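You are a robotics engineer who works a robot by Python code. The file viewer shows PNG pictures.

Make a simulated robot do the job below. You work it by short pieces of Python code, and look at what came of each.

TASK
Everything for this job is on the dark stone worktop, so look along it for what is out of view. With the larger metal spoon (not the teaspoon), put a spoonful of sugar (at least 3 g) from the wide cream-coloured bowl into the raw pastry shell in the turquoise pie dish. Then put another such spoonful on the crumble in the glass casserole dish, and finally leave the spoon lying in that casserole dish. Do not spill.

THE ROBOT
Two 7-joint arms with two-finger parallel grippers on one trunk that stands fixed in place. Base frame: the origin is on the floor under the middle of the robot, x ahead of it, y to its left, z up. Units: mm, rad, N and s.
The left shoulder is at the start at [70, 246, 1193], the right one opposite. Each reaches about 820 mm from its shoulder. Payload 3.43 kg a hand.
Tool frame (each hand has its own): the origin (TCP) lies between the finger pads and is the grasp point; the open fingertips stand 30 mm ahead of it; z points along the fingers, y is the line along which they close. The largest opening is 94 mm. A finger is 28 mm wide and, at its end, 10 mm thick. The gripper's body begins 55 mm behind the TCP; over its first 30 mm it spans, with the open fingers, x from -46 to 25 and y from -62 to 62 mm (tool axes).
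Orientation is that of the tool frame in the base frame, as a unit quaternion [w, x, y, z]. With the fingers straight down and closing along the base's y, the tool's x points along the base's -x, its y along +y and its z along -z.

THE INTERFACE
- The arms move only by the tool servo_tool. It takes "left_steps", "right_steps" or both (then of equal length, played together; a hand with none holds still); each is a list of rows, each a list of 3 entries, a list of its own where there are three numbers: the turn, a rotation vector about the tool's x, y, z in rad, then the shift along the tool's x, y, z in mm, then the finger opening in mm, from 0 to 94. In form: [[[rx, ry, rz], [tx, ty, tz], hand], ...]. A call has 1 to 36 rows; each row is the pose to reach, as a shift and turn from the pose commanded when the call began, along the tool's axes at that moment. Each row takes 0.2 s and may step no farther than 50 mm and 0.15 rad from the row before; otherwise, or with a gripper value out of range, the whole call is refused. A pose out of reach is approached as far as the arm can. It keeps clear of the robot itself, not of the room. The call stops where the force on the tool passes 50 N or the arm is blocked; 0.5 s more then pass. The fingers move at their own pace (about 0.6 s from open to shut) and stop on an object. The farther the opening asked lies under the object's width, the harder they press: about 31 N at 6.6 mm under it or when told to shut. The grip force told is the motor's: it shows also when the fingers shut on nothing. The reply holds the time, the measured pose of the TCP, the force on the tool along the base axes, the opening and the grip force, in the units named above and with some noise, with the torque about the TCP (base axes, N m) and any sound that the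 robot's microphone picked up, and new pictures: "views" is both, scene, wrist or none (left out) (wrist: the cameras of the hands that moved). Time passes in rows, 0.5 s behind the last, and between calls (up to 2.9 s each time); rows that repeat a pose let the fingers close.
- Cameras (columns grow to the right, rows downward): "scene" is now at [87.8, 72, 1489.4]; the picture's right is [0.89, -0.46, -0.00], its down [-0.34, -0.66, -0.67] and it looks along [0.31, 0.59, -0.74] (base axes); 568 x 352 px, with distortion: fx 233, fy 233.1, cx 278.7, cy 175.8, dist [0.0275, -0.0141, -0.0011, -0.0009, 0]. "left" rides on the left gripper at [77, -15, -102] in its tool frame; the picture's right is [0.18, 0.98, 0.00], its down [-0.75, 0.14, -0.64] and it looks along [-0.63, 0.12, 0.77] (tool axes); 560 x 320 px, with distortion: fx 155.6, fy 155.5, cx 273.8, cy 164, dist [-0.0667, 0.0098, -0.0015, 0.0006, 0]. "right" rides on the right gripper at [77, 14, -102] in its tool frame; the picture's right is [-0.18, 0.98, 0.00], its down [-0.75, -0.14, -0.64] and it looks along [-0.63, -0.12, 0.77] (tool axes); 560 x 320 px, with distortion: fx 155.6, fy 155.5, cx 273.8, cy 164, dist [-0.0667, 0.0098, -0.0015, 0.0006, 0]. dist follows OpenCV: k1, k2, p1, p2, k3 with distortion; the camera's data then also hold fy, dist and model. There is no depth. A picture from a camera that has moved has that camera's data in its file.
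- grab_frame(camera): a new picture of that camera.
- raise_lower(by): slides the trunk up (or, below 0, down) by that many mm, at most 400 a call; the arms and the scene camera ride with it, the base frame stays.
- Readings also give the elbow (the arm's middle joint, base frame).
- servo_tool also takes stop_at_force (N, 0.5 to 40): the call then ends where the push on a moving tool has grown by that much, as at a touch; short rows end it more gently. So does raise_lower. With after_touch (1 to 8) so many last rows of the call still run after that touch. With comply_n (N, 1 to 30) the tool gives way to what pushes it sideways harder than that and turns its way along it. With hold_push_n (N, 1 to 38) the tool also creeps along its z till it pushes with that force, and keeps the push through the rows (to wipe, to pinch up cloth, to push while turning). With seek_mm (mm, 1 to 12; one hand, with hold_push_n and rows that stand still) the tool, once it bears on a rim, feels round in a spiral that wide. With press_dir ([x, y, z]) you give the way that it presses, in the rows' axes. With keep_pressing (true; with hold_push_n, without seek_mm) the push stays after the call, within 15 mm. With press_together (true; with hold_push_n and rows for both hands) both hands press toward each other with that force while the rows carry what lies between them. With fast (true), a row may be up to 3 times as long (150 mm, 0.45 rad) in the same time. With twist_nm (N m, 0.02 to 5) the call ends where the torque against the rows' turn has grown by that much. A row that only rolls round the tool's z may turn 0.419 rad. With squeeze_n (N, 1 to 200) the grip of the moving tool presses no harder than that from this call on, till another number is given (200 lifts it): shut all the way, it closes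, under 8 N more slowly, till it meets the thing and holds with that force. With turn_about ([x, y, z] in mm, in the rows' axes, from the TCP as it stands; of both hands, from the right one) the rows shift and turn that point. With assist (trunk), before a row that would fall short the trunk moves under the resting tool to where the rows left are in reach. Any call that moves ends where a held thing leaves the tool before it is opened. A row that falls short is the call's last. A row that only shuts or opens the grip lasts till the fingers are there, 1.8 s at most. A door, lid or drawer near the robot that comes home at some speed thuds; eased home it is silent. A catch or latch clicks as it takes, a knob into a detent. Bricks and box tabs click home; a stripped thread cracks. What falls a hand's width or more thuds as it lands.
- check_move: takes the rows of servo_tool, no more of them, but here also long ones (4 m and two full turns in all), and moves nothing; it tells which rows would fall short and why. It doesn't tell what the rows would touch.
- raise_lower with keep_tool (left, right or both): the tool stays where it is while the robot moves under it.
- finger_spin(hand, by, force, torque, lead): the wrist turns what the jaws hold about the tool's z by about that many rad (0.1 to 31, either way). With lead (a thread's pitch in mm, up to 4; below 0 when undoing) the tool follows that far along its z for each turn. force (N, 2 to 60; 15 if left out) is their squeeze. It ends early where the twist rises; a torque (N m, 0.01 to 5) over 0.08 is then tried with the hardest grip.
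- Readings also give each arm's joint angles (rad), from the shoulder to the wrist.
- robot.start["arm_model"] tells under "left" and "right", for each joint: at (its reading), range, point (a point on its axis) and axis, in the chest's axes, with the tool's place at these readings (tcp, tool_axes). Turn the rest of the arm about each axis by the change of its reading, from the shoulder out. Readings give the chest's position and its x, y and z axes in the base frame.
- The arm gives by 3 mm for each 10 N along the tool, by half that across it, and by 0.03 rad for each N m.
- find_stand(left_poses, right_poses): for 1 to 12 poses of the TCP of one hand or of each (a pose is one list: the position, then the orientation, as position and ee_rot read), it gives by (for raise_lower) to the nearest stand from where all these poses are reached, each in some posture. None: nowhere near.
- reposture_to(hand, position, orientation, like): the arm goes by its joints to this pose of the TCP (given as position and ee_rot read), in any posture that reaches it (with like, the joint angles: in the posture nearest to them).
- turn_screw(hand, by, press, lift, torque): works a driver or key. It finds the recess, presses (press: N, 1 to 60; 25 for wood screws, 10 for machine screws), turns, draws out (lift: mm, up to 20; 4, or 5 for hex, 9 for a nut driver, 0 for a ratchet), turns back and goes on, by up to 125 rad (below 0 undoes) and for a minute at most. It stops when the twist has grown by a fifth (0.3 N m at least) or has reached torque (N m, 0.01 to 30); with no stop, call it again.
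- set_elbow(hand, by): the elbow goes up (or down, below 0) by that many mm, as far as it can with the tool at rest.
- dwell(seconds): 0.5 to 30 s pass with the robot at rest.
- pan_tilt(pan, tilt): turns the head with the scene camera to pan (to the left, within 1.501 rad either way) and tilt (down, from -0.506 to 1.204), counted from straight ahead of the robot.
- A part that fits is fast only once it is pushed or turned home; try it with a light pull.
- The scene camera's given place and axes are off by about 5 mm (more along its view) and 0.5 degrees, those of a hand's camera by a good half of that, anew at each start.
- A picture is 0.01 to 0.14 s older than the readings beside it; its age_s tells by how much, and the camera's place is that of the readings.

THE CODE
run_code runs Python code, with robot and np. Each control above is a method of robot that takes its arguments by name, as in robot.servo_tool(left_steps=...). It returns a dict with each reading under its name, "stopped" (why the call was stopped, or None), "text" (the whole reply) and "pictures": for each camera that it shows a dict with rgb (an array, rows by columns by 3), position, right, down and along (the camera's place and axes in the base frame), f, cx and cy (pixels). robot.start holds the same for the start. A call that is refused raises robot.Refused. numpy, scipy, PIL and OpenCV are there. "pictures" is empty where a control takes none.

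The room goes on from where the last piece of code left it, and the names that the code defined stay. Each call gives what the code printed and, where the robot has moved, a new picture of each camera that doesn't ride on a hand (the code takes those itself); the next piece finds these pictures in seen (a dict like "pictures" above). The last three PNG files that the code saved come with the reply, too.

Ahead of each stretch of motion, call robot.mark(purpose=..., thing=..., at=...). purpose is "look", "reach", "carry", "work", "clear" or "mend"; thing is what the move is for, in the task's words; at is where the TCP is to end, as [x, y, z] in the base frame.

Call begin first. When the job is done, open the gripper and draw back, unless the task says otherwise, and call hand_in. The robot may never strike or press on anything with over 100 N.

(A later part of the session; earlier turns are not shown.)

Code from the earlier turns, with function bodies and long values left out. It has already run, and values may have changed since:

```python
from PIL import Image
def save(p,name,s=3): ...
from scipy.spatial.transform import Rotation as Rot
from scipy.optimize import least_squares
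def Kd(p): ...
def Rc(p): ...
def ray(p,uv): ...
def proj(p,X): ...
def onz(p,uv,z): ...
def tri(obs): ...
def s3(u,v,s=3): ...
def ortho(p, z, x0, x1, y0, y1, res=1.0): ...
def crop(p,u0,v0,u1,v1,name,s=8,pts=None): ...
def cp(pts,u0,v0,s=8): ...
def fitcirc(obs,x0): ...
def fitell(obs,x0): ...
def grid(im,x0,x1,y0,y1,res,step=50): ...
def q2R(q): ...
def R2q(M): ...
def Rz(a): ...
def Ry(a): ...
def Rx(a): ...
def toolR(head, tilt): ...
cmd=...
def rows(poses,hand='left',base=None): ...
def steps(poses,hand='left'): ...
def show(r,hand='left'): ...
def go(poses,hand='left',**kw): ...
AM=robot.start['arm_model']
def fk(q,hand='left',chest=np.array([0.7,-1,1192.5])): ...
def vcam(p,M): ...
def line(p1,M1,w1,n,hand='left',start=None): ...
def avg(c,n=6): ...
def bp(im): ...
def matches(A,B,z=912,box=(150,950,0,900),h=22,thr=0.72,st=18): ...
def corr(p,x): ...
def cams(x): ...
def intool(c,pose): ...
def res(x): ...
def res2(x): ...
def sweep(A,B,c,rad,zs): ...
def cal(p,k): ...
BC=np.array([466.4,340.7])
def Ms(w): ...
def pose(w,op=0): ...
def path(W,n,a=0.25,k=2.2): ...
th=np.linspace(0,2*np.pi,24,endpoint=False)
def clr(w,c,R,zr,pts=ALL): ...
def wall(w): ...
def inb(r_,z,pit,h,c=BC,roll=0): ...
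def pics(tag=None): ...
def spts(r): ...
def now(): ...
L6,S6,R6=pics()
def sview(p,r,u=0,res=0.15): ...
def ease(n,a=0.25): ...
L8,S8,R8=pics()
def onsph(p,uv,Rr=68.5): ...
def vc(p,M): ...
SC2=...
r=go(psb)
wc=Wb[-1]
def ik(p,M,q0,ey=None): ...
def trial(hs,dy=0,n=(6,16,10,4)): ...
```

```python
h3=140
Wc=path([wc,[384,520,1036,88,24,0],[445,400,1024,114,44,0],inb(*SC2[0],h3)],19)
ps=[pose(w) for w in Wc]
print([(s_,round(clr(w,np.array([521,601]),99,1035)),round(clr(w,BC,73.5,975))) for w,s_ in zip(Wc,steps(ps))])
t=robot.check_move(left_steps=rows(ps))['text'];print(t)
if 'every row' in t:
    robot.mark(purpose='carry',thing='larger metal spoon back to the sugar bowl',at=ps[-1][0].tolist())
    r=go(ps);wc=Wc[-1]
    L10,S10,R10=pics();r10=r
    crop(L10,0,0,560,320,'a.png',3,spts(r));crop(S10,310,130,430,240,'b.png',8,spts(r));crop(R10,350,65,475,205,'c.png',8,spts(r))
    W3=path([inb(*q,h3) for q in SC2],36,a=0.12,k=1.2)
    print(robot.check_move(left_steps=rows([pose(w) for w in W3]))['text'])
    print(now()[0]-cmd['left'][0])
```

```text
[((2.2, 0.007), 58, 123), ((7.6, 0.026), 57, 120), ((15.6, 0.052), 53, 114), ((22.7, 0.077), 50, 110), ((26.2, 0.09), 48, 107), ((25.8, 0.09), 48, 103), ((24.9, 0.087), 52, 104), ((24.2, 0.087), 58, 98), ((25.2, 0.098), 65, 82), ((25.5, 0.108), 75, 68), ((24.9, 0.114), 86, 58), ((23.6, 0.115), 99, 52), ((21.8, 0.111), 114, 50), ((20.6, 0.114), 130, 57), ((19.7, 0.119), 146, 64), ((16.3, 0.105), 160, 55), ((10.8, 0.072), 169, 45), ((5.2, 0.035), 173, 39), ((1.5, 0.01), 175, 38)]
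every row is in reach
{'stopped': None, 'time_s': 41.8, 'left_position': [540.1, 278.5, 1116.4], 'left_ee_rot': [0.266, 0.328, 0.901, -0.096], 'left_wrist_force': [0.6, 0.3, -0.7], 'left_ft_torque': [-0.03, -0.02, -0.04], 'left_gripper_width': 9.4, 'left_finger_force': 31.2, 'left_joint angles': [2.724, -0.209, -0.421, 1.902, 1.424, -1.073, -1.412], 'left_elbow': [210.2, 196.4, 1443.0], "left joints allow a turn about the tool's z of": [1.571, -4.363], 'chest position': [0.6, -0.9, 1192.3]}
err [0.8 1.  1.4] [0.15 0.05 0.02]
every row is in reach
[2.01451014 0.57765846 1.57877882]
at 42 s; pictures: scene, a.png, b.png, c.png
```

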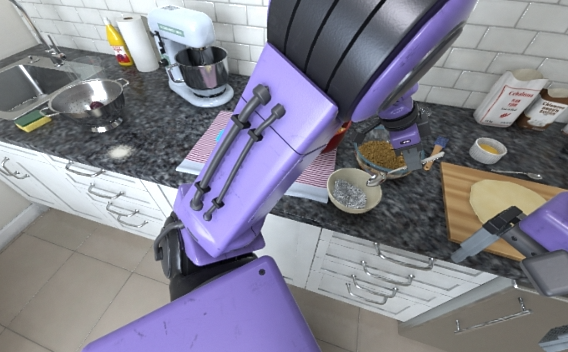

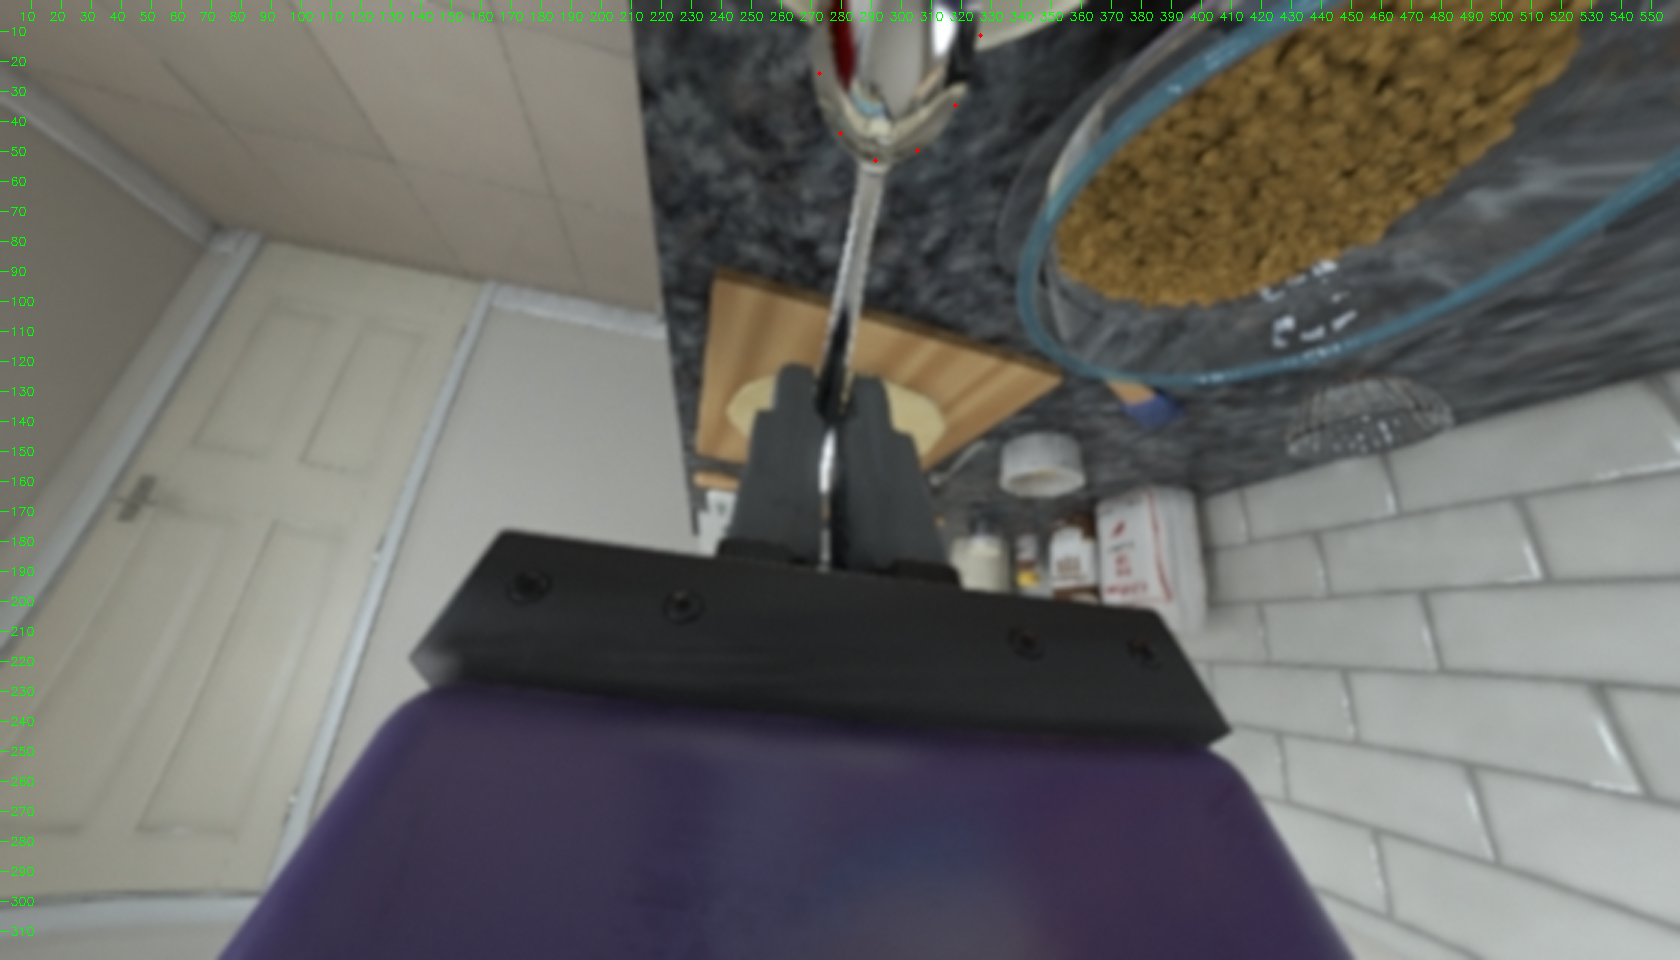

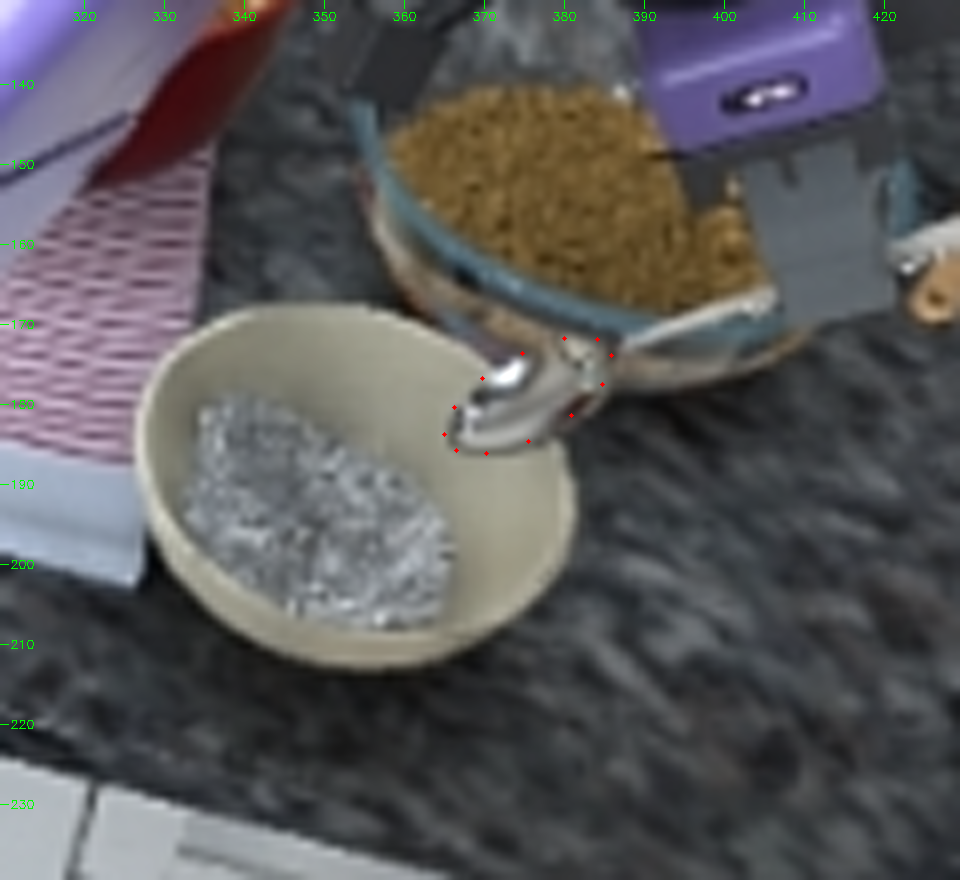

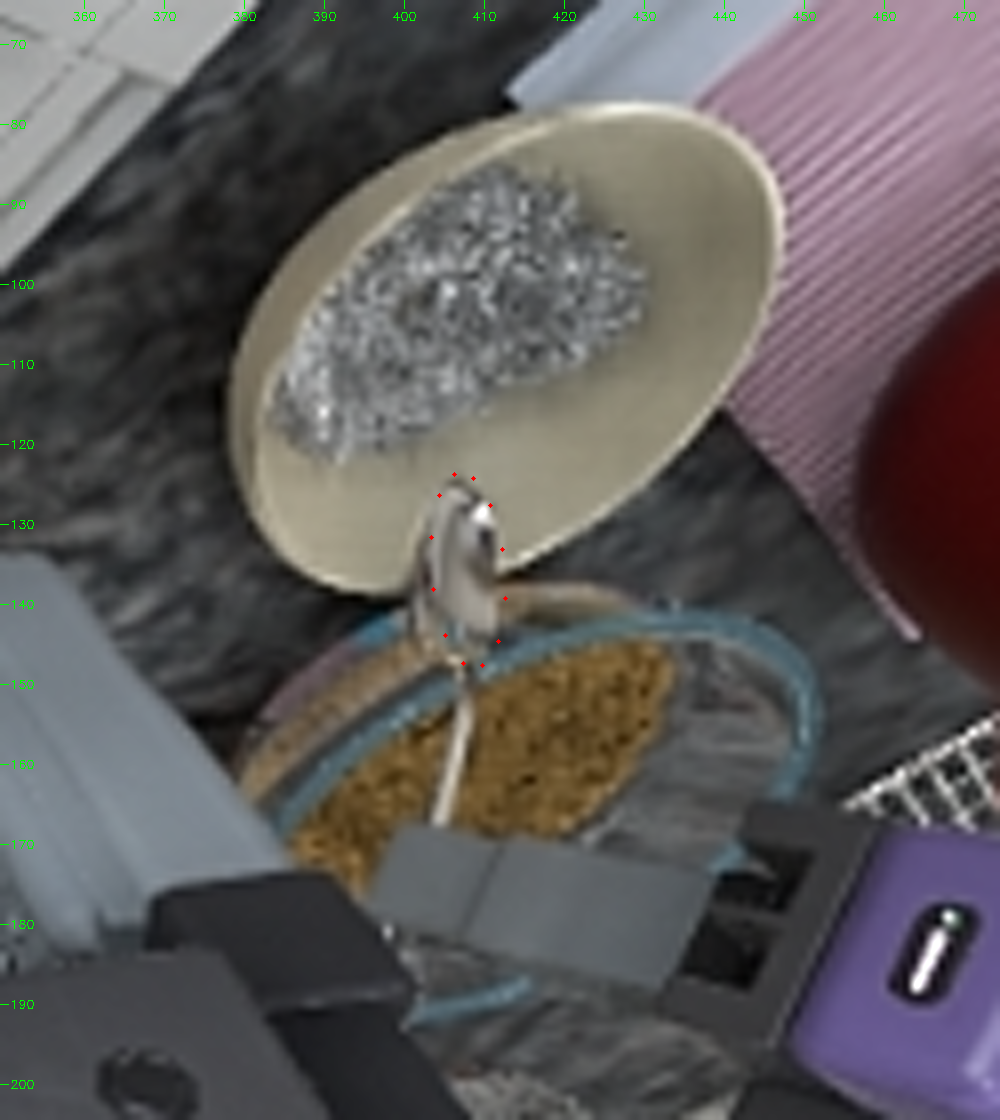

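```python
TIP=np.array([136.2,-1.4,-19.2])
cmd['left'][0]=cmd['left'][0]+[0.7,0.4,0.7]
wc=np.r_[cmd['left'][0]+Ms(wc)@TIP,wc[3:]]
SC2=[(-27,995,52),(-28,950,55),(-26,932,55),(-14,919,50.5),(2,916,45),(19,917.6,39),(35,924.5,32.4),(48,935,25.8),(58.5,950,18.4),(60,971,9.6),(45,999,0)]
W3=path([wc]+[inb(*q,h3) for q in SC2[1:]],36,a=0.12,k=1.2)
ps=[pose(w) for w in W3]
print([(round(clr(w,BC,73.5,975)-2,1).item(),round(float(wall(w)),1)) for w in W3])
t=robot.check_move(left_steps=rows(ps))['text'];print(t)
if 'every row' in t:
    robot.mark(purpose='work',thing='sugar in the wide cream-coloured bowl',at=ps[-1][0].tolist())
    r=go(ps,stop_at_force=6);wc=W3[-1]
    L11,S11,R11=pics();r11=r
    save(L11,'a.png');crop(R11,350,55,475,195,'c.png',8)
    Image.fromarray(np.hstack([sview(p,r) for p in(L11,S11,R11)])).save('b.png')
```

```text
[(35.9, 99.0), (34.2, 99.0), (30.8, 99.0), (26.4, 99.0), (21.7, 31.2), (17.6, 21.5), (14.0, 14.4), (11.0, 10.0), (9.2, 7.8), (8.5, 7.1), (8.8, 6.6), (6.7, 5.8), (5.4, 4.7), (5.3, 4.8), (5.0, 4.8), (5.1, 4.4), (5.4, 4.1), (5.2, 3.6), (4.9, 3.0), (5.2, 3.1), (5.4, 3.2), (5.4, 3.2), (5.1, 3.3), (5.3, 3.2), (4.5, 2.9), (4.2, 3.6), (4.1, 5.6), (4.3, 7.6), (4.8, 9.1), (5.7, 10.5), (7.2, 22.0), (9.2, 34.4), (11.1, 99.0), (12.7, 99.0), (13.6, 99.0), (13.8, 99.0)]
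every row is in reach
{'stopped': None, 'time_s': 50.2, 'left_position': [534.9, 281.2, 1018.7], 'left_ee_rot': [-0.154, 0.338, 0.927, 0.056], 'left_wrist_force': [0.3, -0.6, 0.0], 'left_ft_torque': [0.0, -0.05, -0.01], 'left_gripper_width': 9.4, 'left_finger_force': 31.0, 'left_joint angles': [2.327, -0.215, -0.213, 1.424, 0.485, -1.393, -0.377], 'left_elbow': [294.9, 190.3, 1366.2], "left joints allow a turn about the tool's z of": [4.189, -0.698], 'chest position': [0.0, 0.8, 1193.8]}
err [-0.5  0.2  0.5] [-0.1  -0.1  -0.06]
at 50 s; pictures: scene, a.png, c.png, b.png
```

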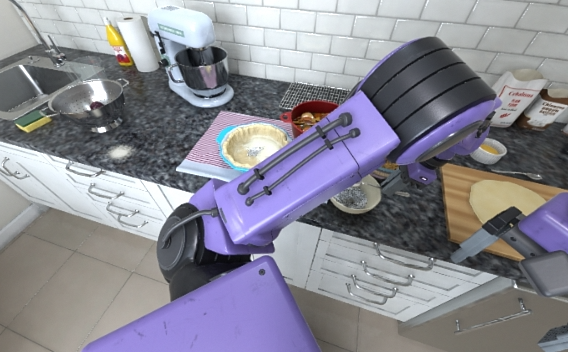

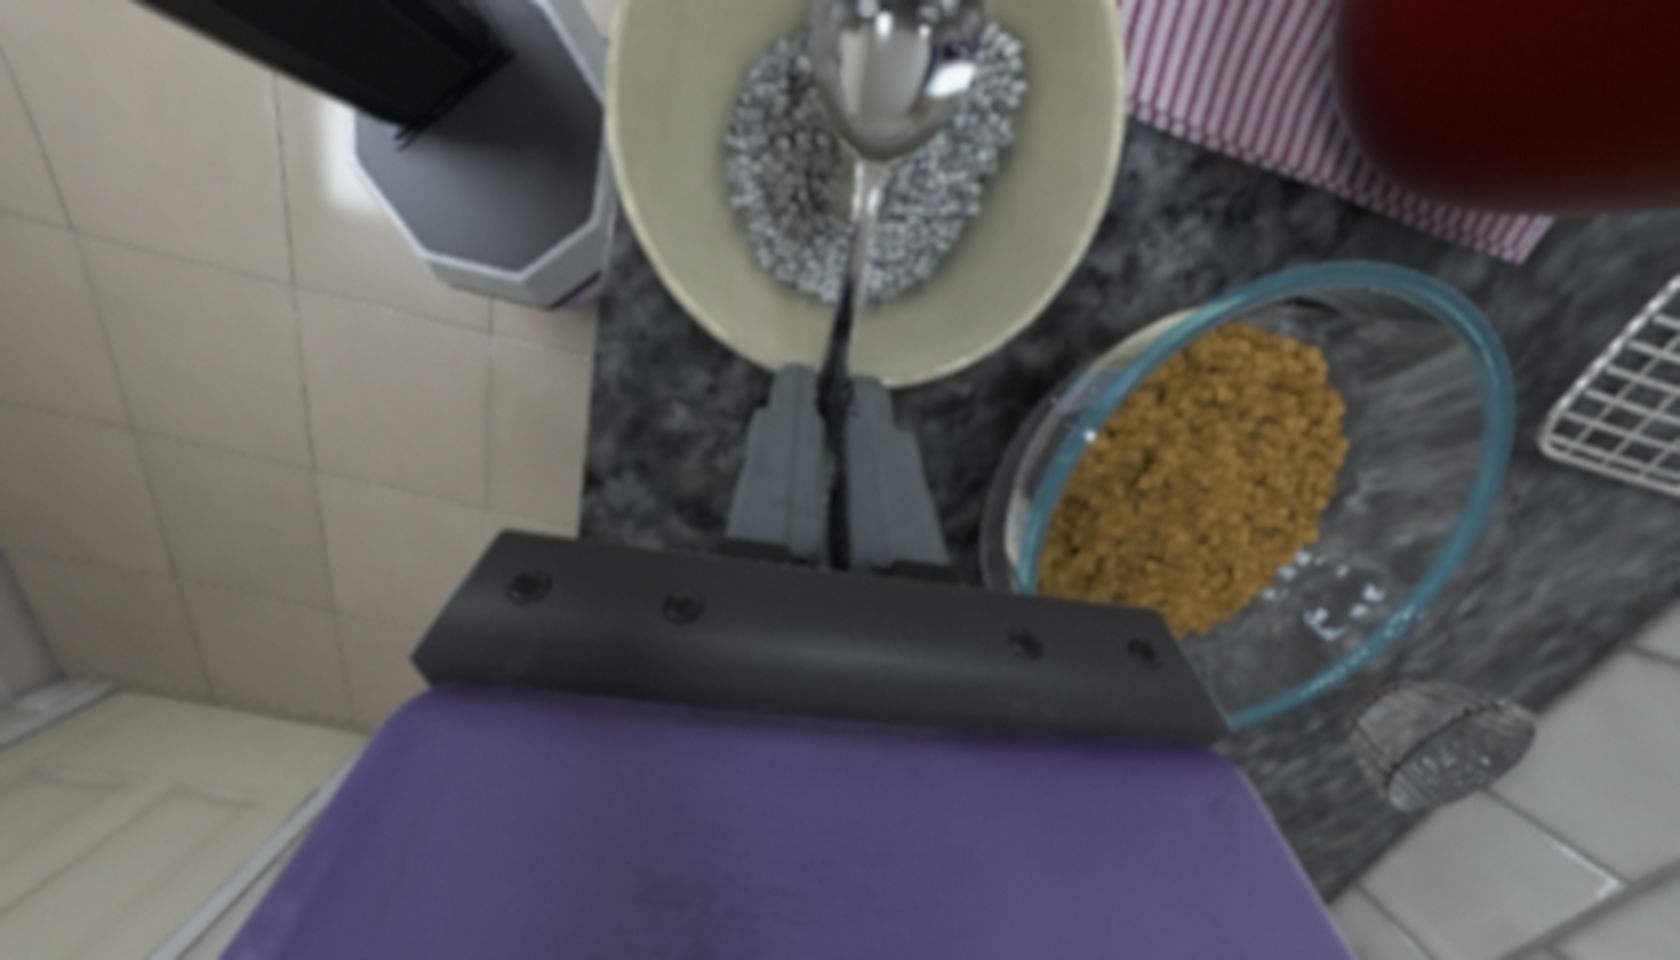

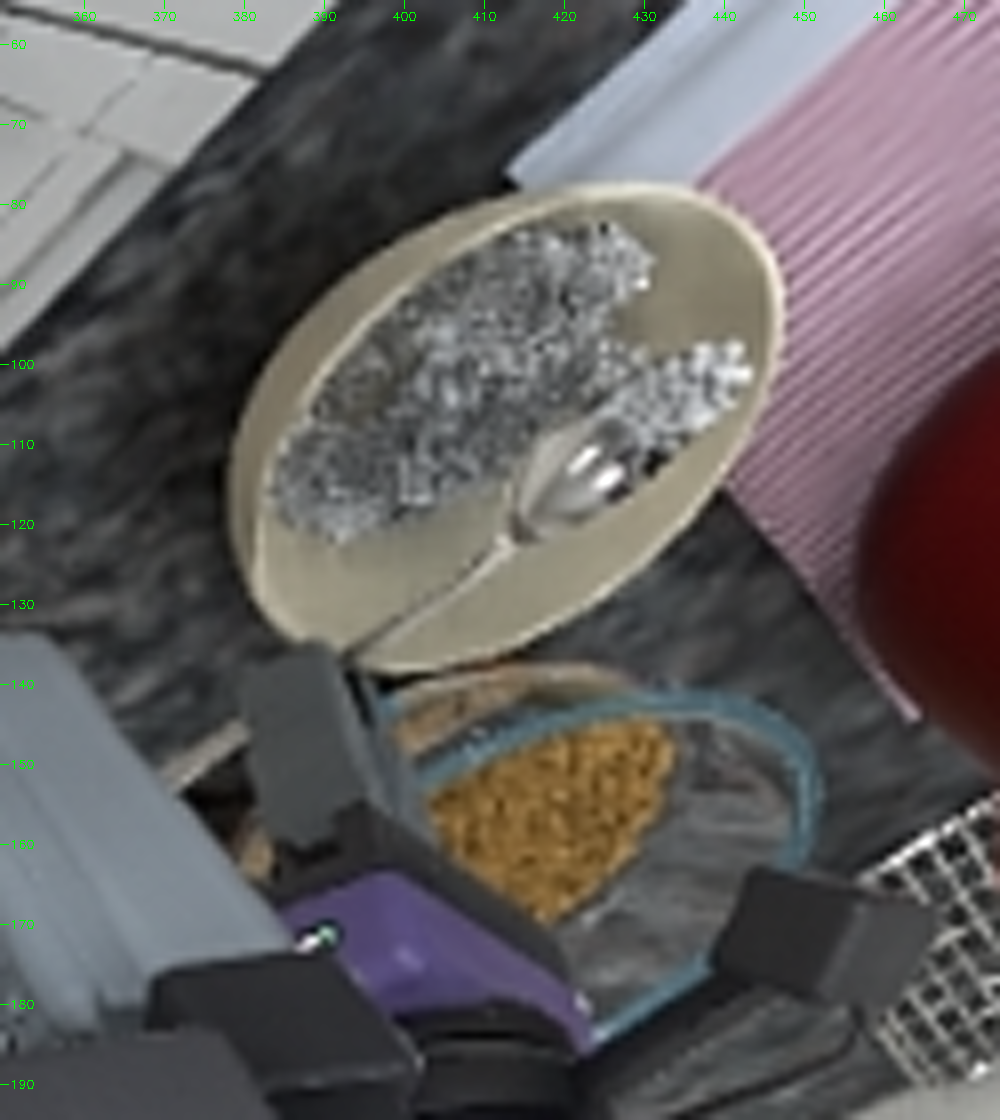

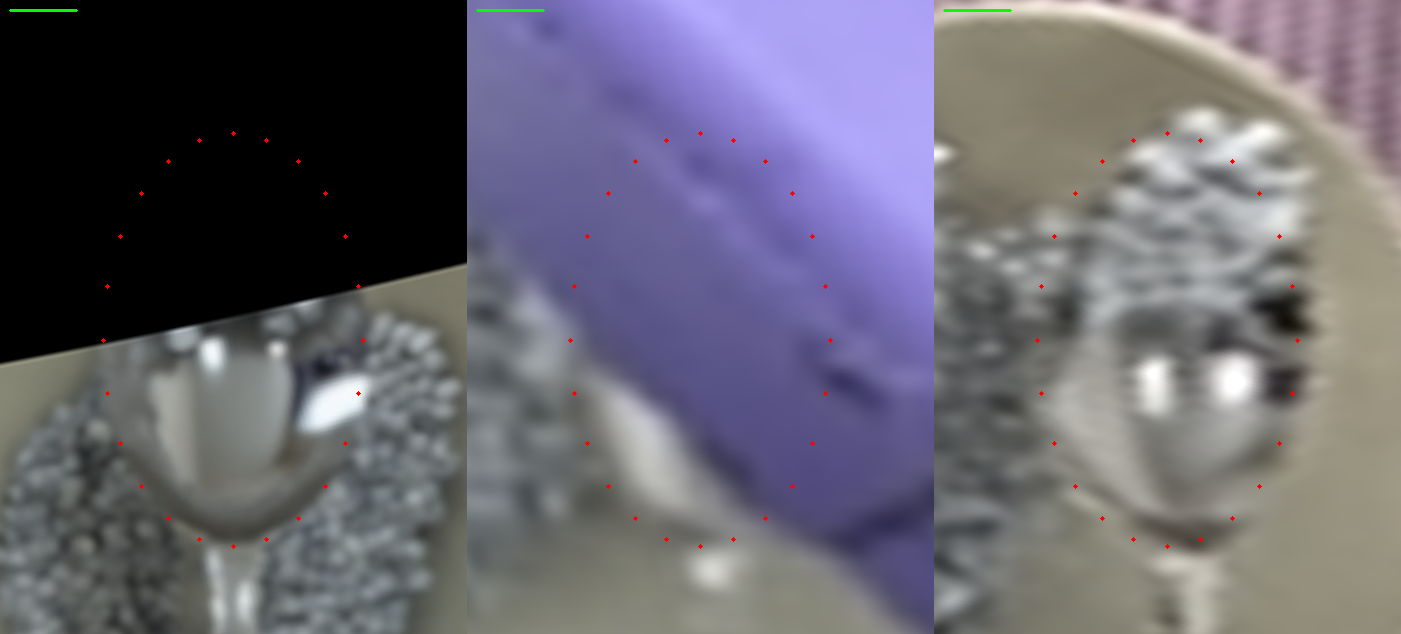

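```python
box=(396,536,271,411)
def enh(im): return np.clip((im.astype(float)-30)*1.5,0,255).astype(np.uint8)
Image.fromarray(np.hstack([grid(enh(ortho(p,930,*box,res=0.18)),*box,0.18,20) for p in (L6,L11)])).save('a.png')
Image.fromarray(np.hstack([grid(enh(ortho(p,930,*box,res=0.18)),*box,0.18,20) for p in (S11,R11)])).save('b.png')
crop(L8,275,90,345,150,'c.png',12,np.array([[BC[0]+q*np.cos(t),BC[1]+q*np.sin(t),z] for q,z in((75.3,977),(30,908.6)) for t in th]))
```

```text
at 50 s; pictures: a.png, b.png, c.png
```

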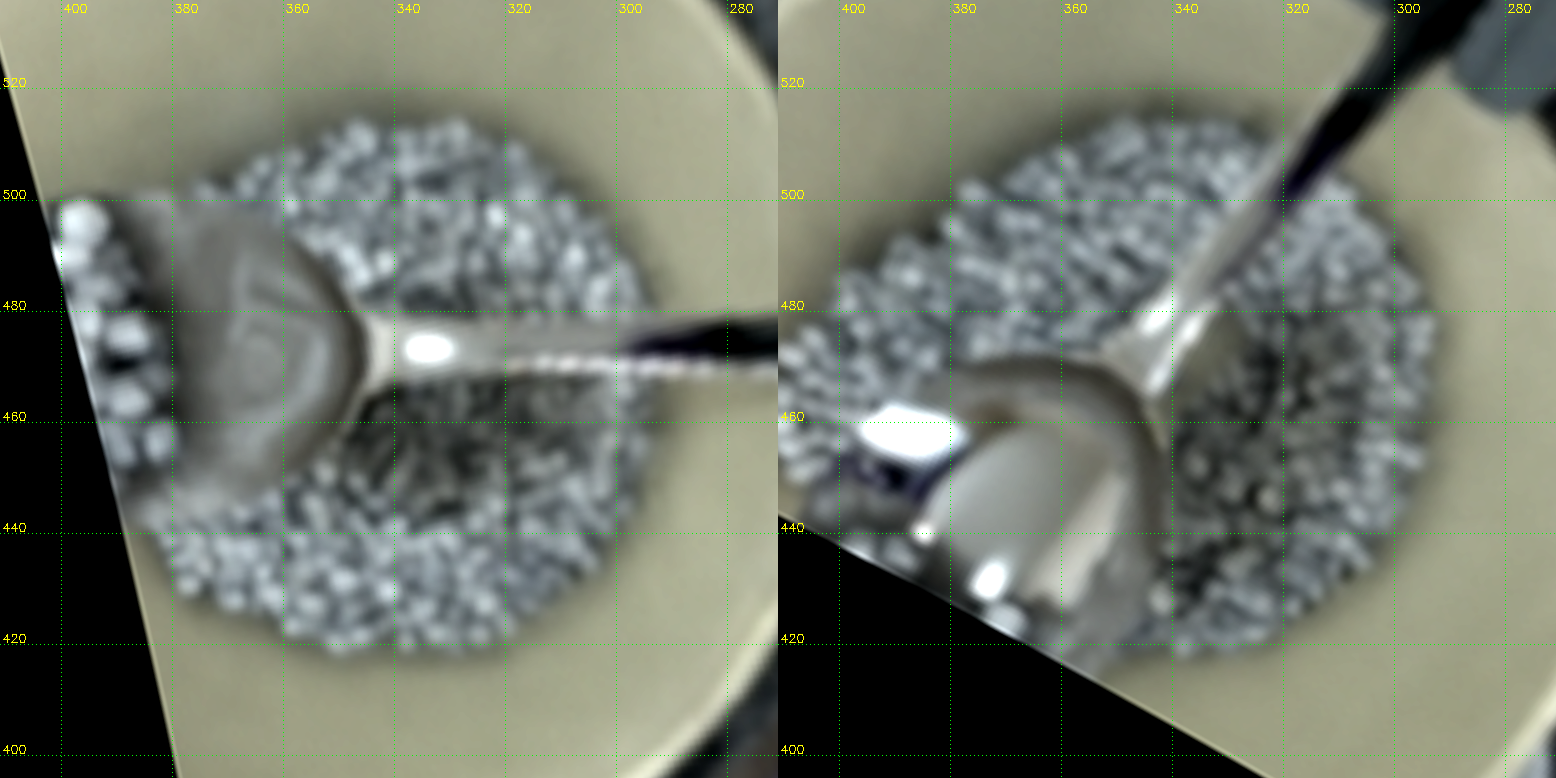

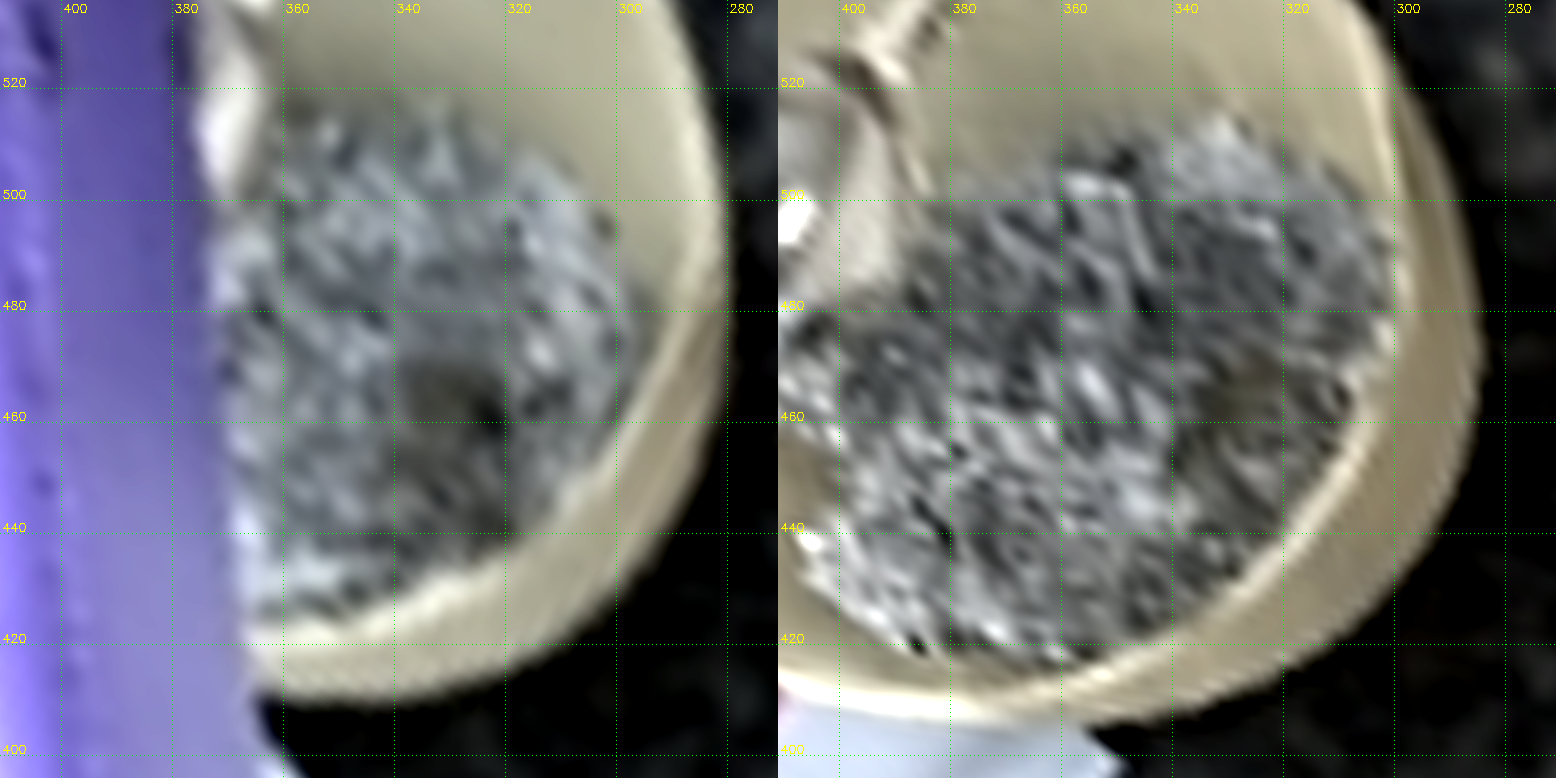

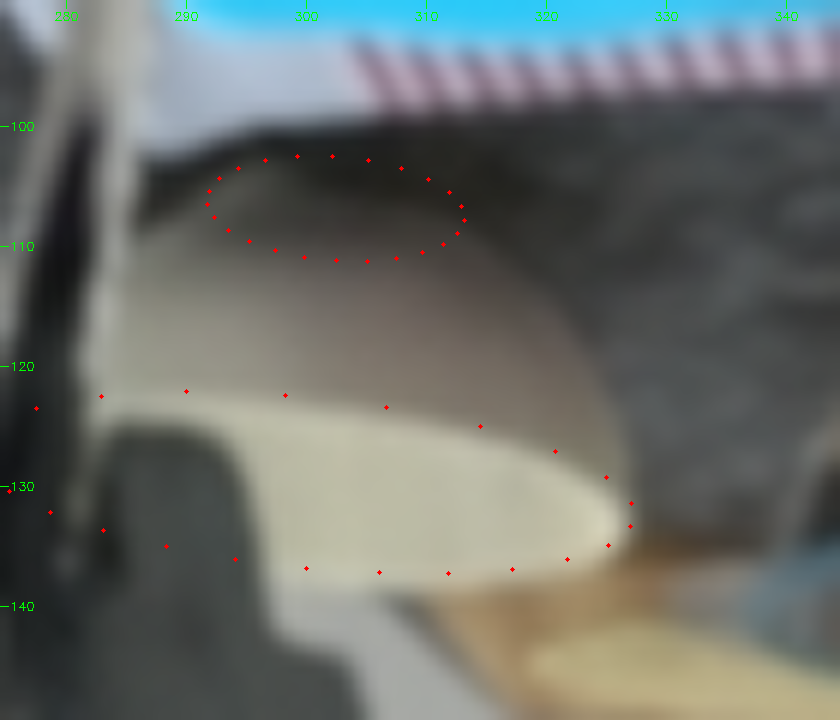

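```python
def inb2(r_,z,pit,h,off):
    w=inb(r_,z,pit,h);w[0]+=off*np.sin(np.radians(h));w[1]-=off*np.cos(np.radians(h));return w
SC3=[(12,975,28,11),(0,945,39,13),(-7,924,47,14),(0,917.4,45.5,14),(17,918.7,39.5,14),(33,925.6,33,13),(46,935.5,26.4,11),(57,950,18.8,8),(59,971,9.8,4),(45,999,0,0)]
for h4 in(55,62,68):
    Wt=path([wc,inb2(32,996,12,(140+h4)/2,3),inb2(*SC3[0][:3],h4,SC3[0][3])],8)
    W3=path([inb2(*q[:3],h4,q[3]) for q in SC3],21,a=0.12,k=1.2)
    W4=path([W3[-1],[660,425,1002,74,0,0]],7)
    print(h4,robot.check_move(left_steps=rows([pose(w) for w in np.vstack([Wt,W3,W4])]))['text'])
print([(round(clr(w,BC,73.5,975)-2,1).item(),round(float(wall(w)),1)) for w in np.vstack([Wt,W3])])
```

```text
55 every row is in reach
62 every row is in reach
68 every row is in reach
[(15.7, 99.0), (22.2, 99.0), (29.2, 99.0), (35.6, 99.0), (39.3, 99.0), (39.0, 99.0), (35.3, 50.3), (34.1, 45.0), (33.1, 42.7), (29.3, 35.3), (23.7, 27.4), (18.3, 22.7), (13.6, 19.2), (9.7, 13.5), (5.2, 6.3), (4.8, 3.9), (4.8, 3.3), (5.0, 3.0), (5.9, 3.6), (6.1, 3.9), (6.0, 4.2), (5.5, 4.0), (4.8, 5.9), (5.0, 8.6), (6.0, 11.2), (8.4, 23.8), (10.8, 99.0), (13.1, 99.0), (13.8, 99.0)]
at 50 s; pictures: scene
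```

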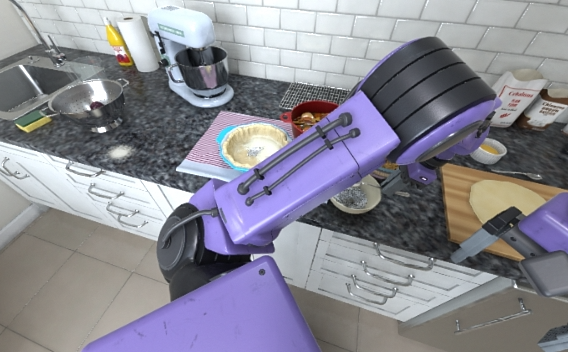

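```python
h4=60
SC3=[(12,975,28,11),(0,945,39,13),(-7,924,47,14),(0,917.3,45.3,14),(17,918.5,39.1,14),(33.5,925.2,32.4,13),(47,935,25.7,11),(58.3,950,18.2,8),(60,971,9.5,4),(45,999,0,0)]
Wt=path([wc,inb2(32,996,12,(140+h4)/2,3),inb2(*SC3[0][:3],h4,SC3[0][3])],16)
W3=path([inb2(*q[:3],h4,q[3]) for q in SC3],34,a=0.12,k=1.2)
print([(round(clr(w,BC,73.5,975)-2,1).item(),round(float(wall(w)),1)) for w in W3])
pt=[pose(w) for w in Wt];ps=[pose(w) for w in W3];print(steps(pt))
t=robot.check_move(left_steps=rows(pt))['text'];print(t)
if 'every row' in t:
    robot.mark(purpose='mend',thing='spoonful of sugar, too small at the first pass',at=ps[-1][0].tolist())
    r=go(pt);wc=Wt[-1]
    e=(np.array(r['left_position'])+now()[0])/2-cmd['left'][0];print(e)
    cmd['left'][0]=cmd['left'][0]+0.5*e
    t=robot.check_move(left_steps=rows(ps))['text'];print(t)
    if 'every row' in t and np.linalg.norm(e)<4 and r['stopped'] is None:
        r=go(ps,stop_at_force=6);wc=W3[-1]
    L12,S12,R12=pics();r12=r
    save(L12,'a.png');crop(R12,350,55,475,195,'c.png',8)
    Image.fromarray(np.hstack([sview(p,r) for p in(L12,S12,R12)])).save('b.png')
```

```text
[(33.7, 44.0), (32.5, 40.9), (30.0, 35.8), (26.6, 31.5), (23.1, 26.5), (19.8, 23.5), (16.5, 21.0), (13.7, 19.2), (11.3, 16.5), (8.9, 11.9), (5.8, 7.4), (3.9, 3.8), (4.3, 3.7), (4.1, 3.4), (3.8, 2.8), (3.8, 2.7), (4.3, 3.0), (4.6, 3.0), (4.6, 3.0), (4.5, 3.0), (4.2, 3.1), (4.2, 2.9), (4.0, 3.0), (3.8, 4.2), (3.8, 5.9), (4.1, 7.7), (4.7, 9.3), (5.8, 11.2), (7.6, 22.7), (9.2, 34.8), (11.1, 99.0), (12.7, 99.0), (13.6, 99.0), (13.8, 99.0)]
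[(1.1, 0.011), (4.2, 0.043), (8.3, 0.086), (11.2, 0.117), (11.7, 0.123), (11.6, 0.123), (11.7, 0.122), (11.9, 0.122), (11.7, 0.121), (11.1, 0.121), (10.4, 0.121), (9.6, 0.121), (8.3, 0.114), (5.6, 0.083), (2.6, 0.041), (0.7, 0.011)]
every row is in reach
{'stopped': None, 'time_s': 53.8, 'left_position': [425.3, 249.6, 1054.7], 'left_ee_rot': [0.04, 0.863, 0.5, -0.067], 'left_wrist_force': [0.6, 0.8, 0.6], 'left_ft_torque': [-0.04, 0.02, -0.01], 'left_gripper_width': 9.4, 'left_finger_force': 30.7, 'left_joint angles': [2.838, 0.405, 0.103, 2.061, -0.073, -1.059, -1.573], 'left_elbow': [174.2, 353.8, 1440.0], "left joints allow a turn about the tool's z of": [2.094, -2.967], 'chest position': [0.1, 0.5, 1192.4]}
err [ 0.2 -0.4 -1.2] [-0.01 -0.13  0.18]
[-0.56638532  0.30654465 -1.10968258]
every row is in reach
{'stopped': None, 'time_s': 61.3, 'left_position': [419.8, 262.5, 1018.4], 'left_ee_rot': [-0.083, 0.855, 0.492, 0.142], 'left_wrist_force': [-0.7, 0.4, -0.2], 'left_ft_torque': [0.0, 0.03, 0.0], 'left_gripper_width': 9.4, 'left_finger_force': 31.4, 'left_joint angles': [2.855, -0.094, 0.093, 2.265, -0.36, -0.586, -1.391], 'left_elbow': [179.3, 218.2, 1460.6], "left joints allow a turn about the tool's z of": [2.443, -1.047], 'chest position': [0.0, 0.4, 1192.8]}
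err [0.2 0.1 0.2] [ 0.    0.14 -0.14]
at 61 s; pictures: scene, a.png, c.png, b.png
```

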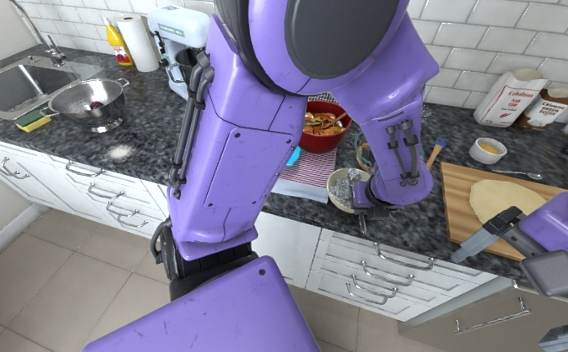

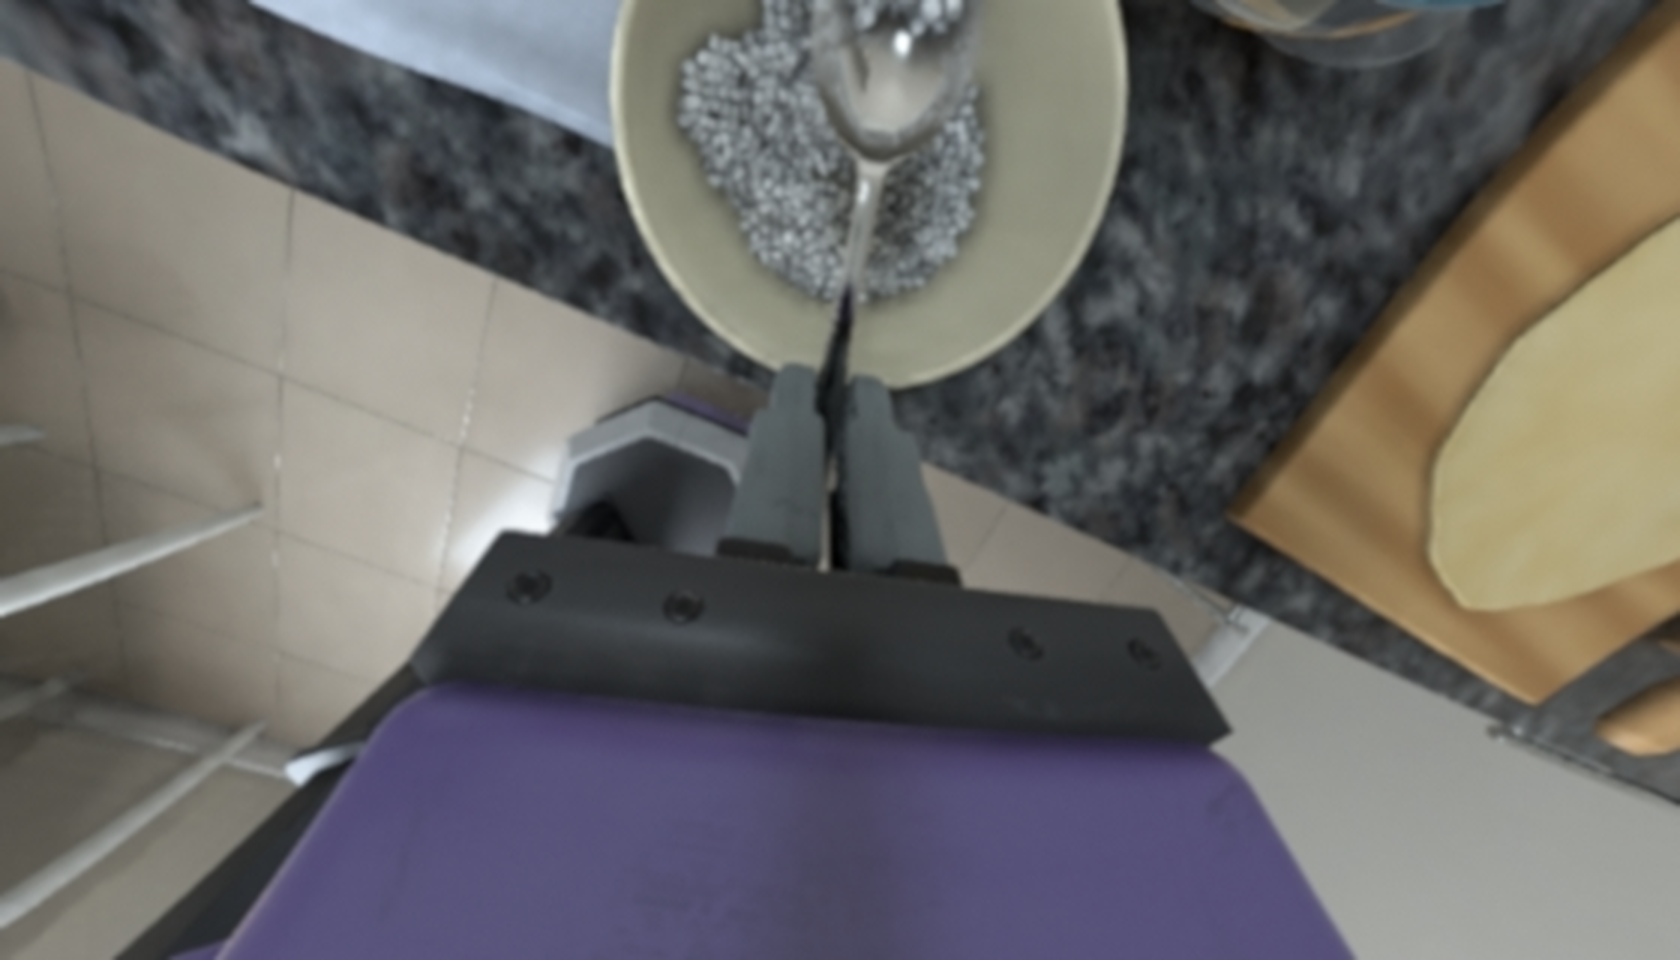

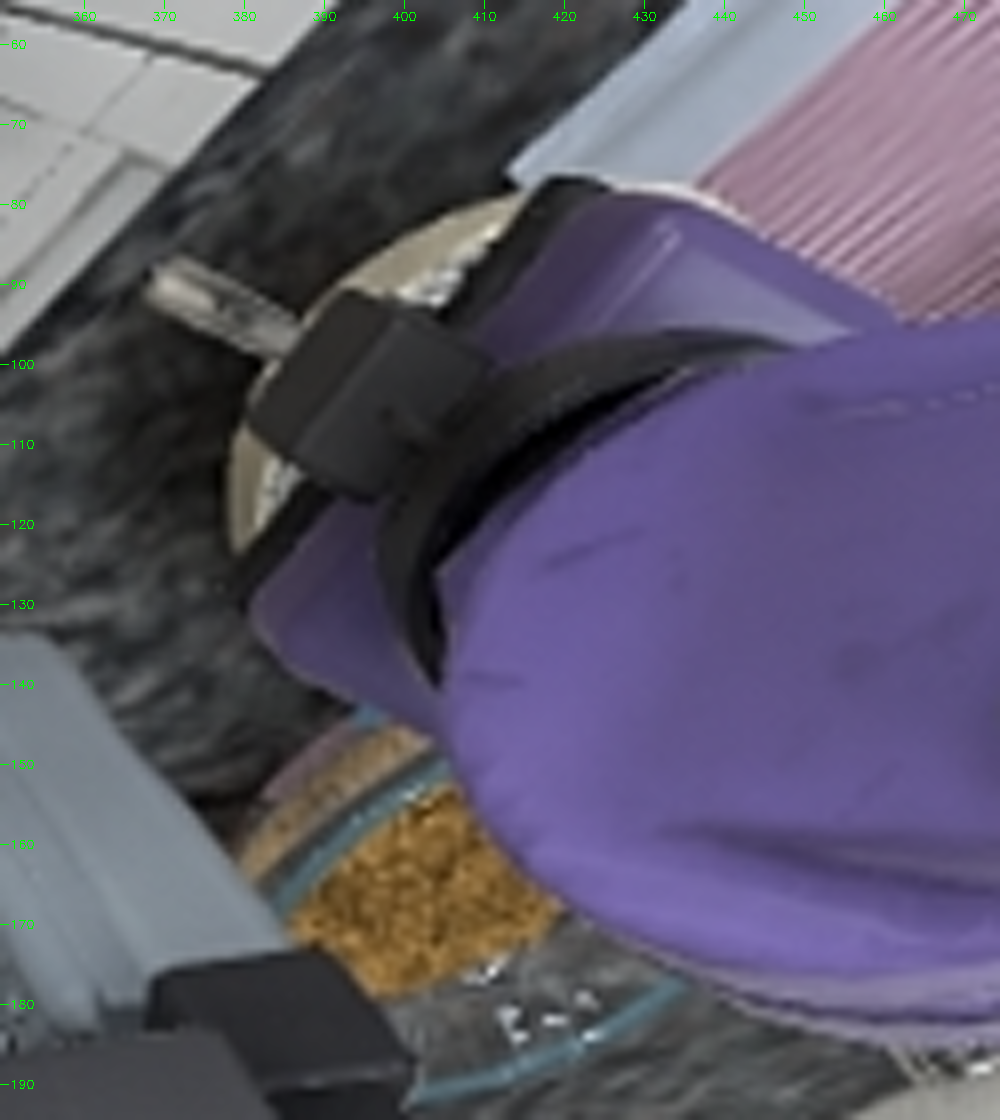

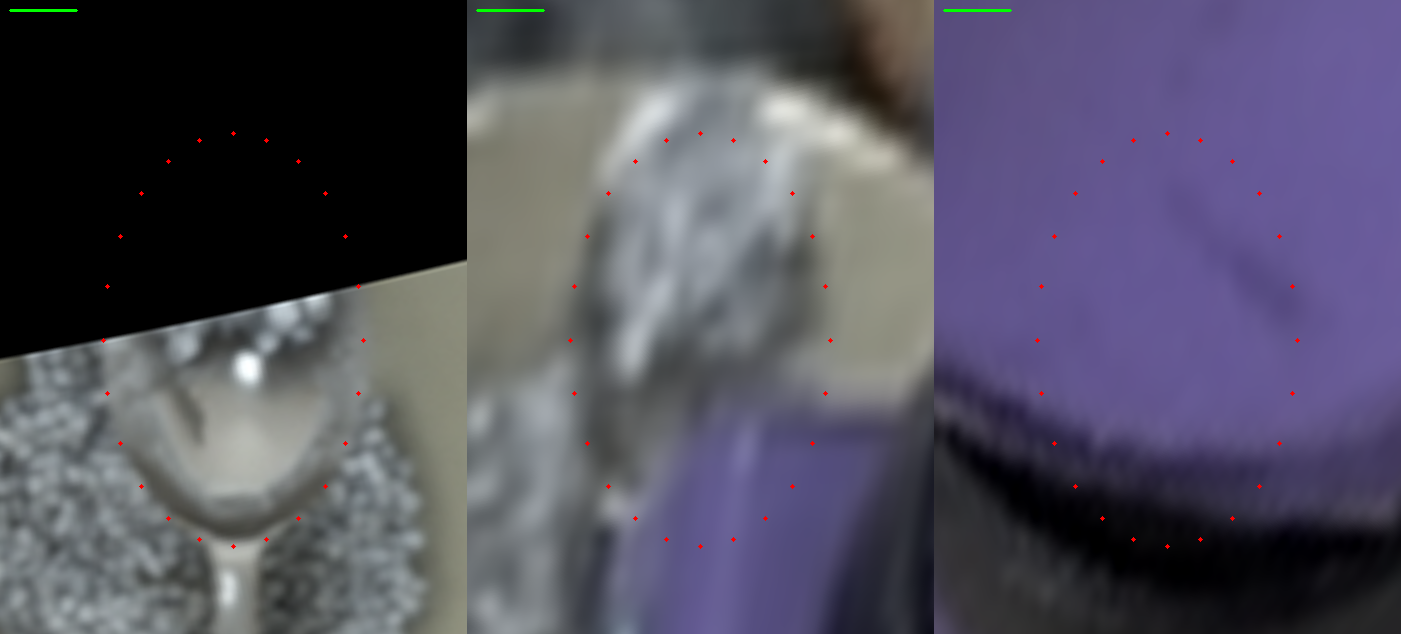

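```python
SC4=[(34,985,14),(22,945,29),(20,923.5,37),(33,923.7,33),(47,934,26),(58.3,950,18.2),(60,971,9.5),(45,999,0)]
for h5 in(90,100,108):
    Wt=path([wc,inb(45,1025,-10,(60+h5)/2+5),inb(45,1051,-23,h5)],10)
    W3=path([Wt[-1]]+[inb(*q,h5) for q in SC4],20,a=0.12,k=1.2)
    W4=path([W3[-1],[660,425,1002,74,0,0]],6)
    print(h5,robot.check_move(left_steps=rows([pose(w) for w in np.vstack([Wt,W3,W4])]))['text'])
print([(round(clr(w,BC,73.5,975)-2,1).item(),round(float(wall(w)),1)) for w in np.vstack([Wt,W3])])
```

```text
90 every row is in reach
100 every row is in reach
108 every row is in reach
[(14.2, 99.0), (15.3, 99.0), (16.5, 99.0), (17.1, 99.0), (17.4, 99.0), (17.0, 99.0), (15.2, 99.0), (12.1, 99.0), (9.4, 99.0), (8.8, 99.0), (10.5, 99.0), (17.5, 99.0), (24.6, 99.0), (28.3, 99.0), (29.7, 99.0), (29.1, 99.0), (26.6, 42.8), (21.9, 38.5), (16.3, 33.5), (11.2, 23.1), (7.1, 9.6), (5.8, 4.8), (4.3, 2.7), (4.7, 3.2), (3.7, 4.1), (4.0, 8.0), (5.8, 11.0), (9.5, 39.6), (12.8, 99.0), (13.8, 99.0)]
at 61 s; pictures: scene
```

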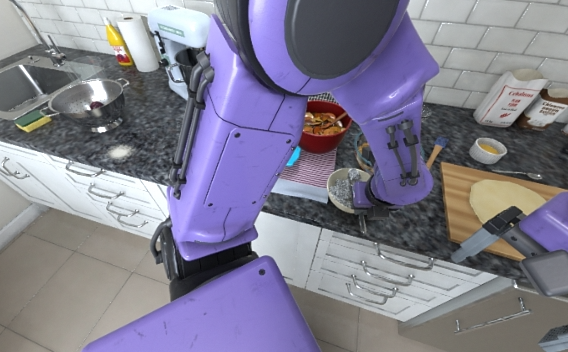

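```python
h5=105
Wt=path([wc,inb(44,1022,-8,88),inb(45,1053,-23,h5)],14)
pt=[pose(w) for w in Wt];print(steps(pt))
t=robot.check_move(left_steps=rows(pt))['text'];print(t)
if 'every row' in t:
    robot.mark(purpose='mend',thing='spoonful of sugar, settled into the hollow of the spoon',at=pt[-1][0].tolist())
    r=go(pt);wc=Wt[-1]
    L13,S13,R13=pics();r13=r
    save(L13,'a.png');crop(R13,350,55,475,195,'c.png',8)
    Image.fromarray(np.hstack([sview(p,r) for p in(L13,S13,R13)])).save('b.png')
```

```text
[(1.0, 0.01), (3.8, 0.041), (7.0, 0.076), (8.3, 0.091), (7.9, 0.089), (7.5, 0.086), (7.1, 0.082), (6.6, 0.079), (6.3, 0.08), (6.0, 0.082), (5.7, 0.083), (4.4, 0.067), (2.2, 0.035), (0.6, 0.009)]
every row is in reach
{'stopped': None, 'time_s': 64.5, 'left_position': [487.2, 257.3, 1018.1], 'left_ee_rot': [-0.285, 0.568, 0.741, 0.218], 'left_wrist_force': [-0.6, 0.6, 0.0], 'left_ft_torque': [-0.05, 0.01, 0.04], 'left_gripper_width': 9.4, 'left_finger_force': 31.2, 'left_joint angles': [2.421, -0.19, 0.166, 1.662, -0.223, -1.45, -0.272], 'left_elbow': [278.5, 186.3, 1386.6], "left joints allow a turn about the tool's z of": [3.84, -0.349], 'chest position': [0.2, 0.6, 1192.6]}
err [-0.6  1.8  0.6] [0.03 0.05 0.07]
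at 65 s; pictures: scene, a.png, c.png, b.png
```

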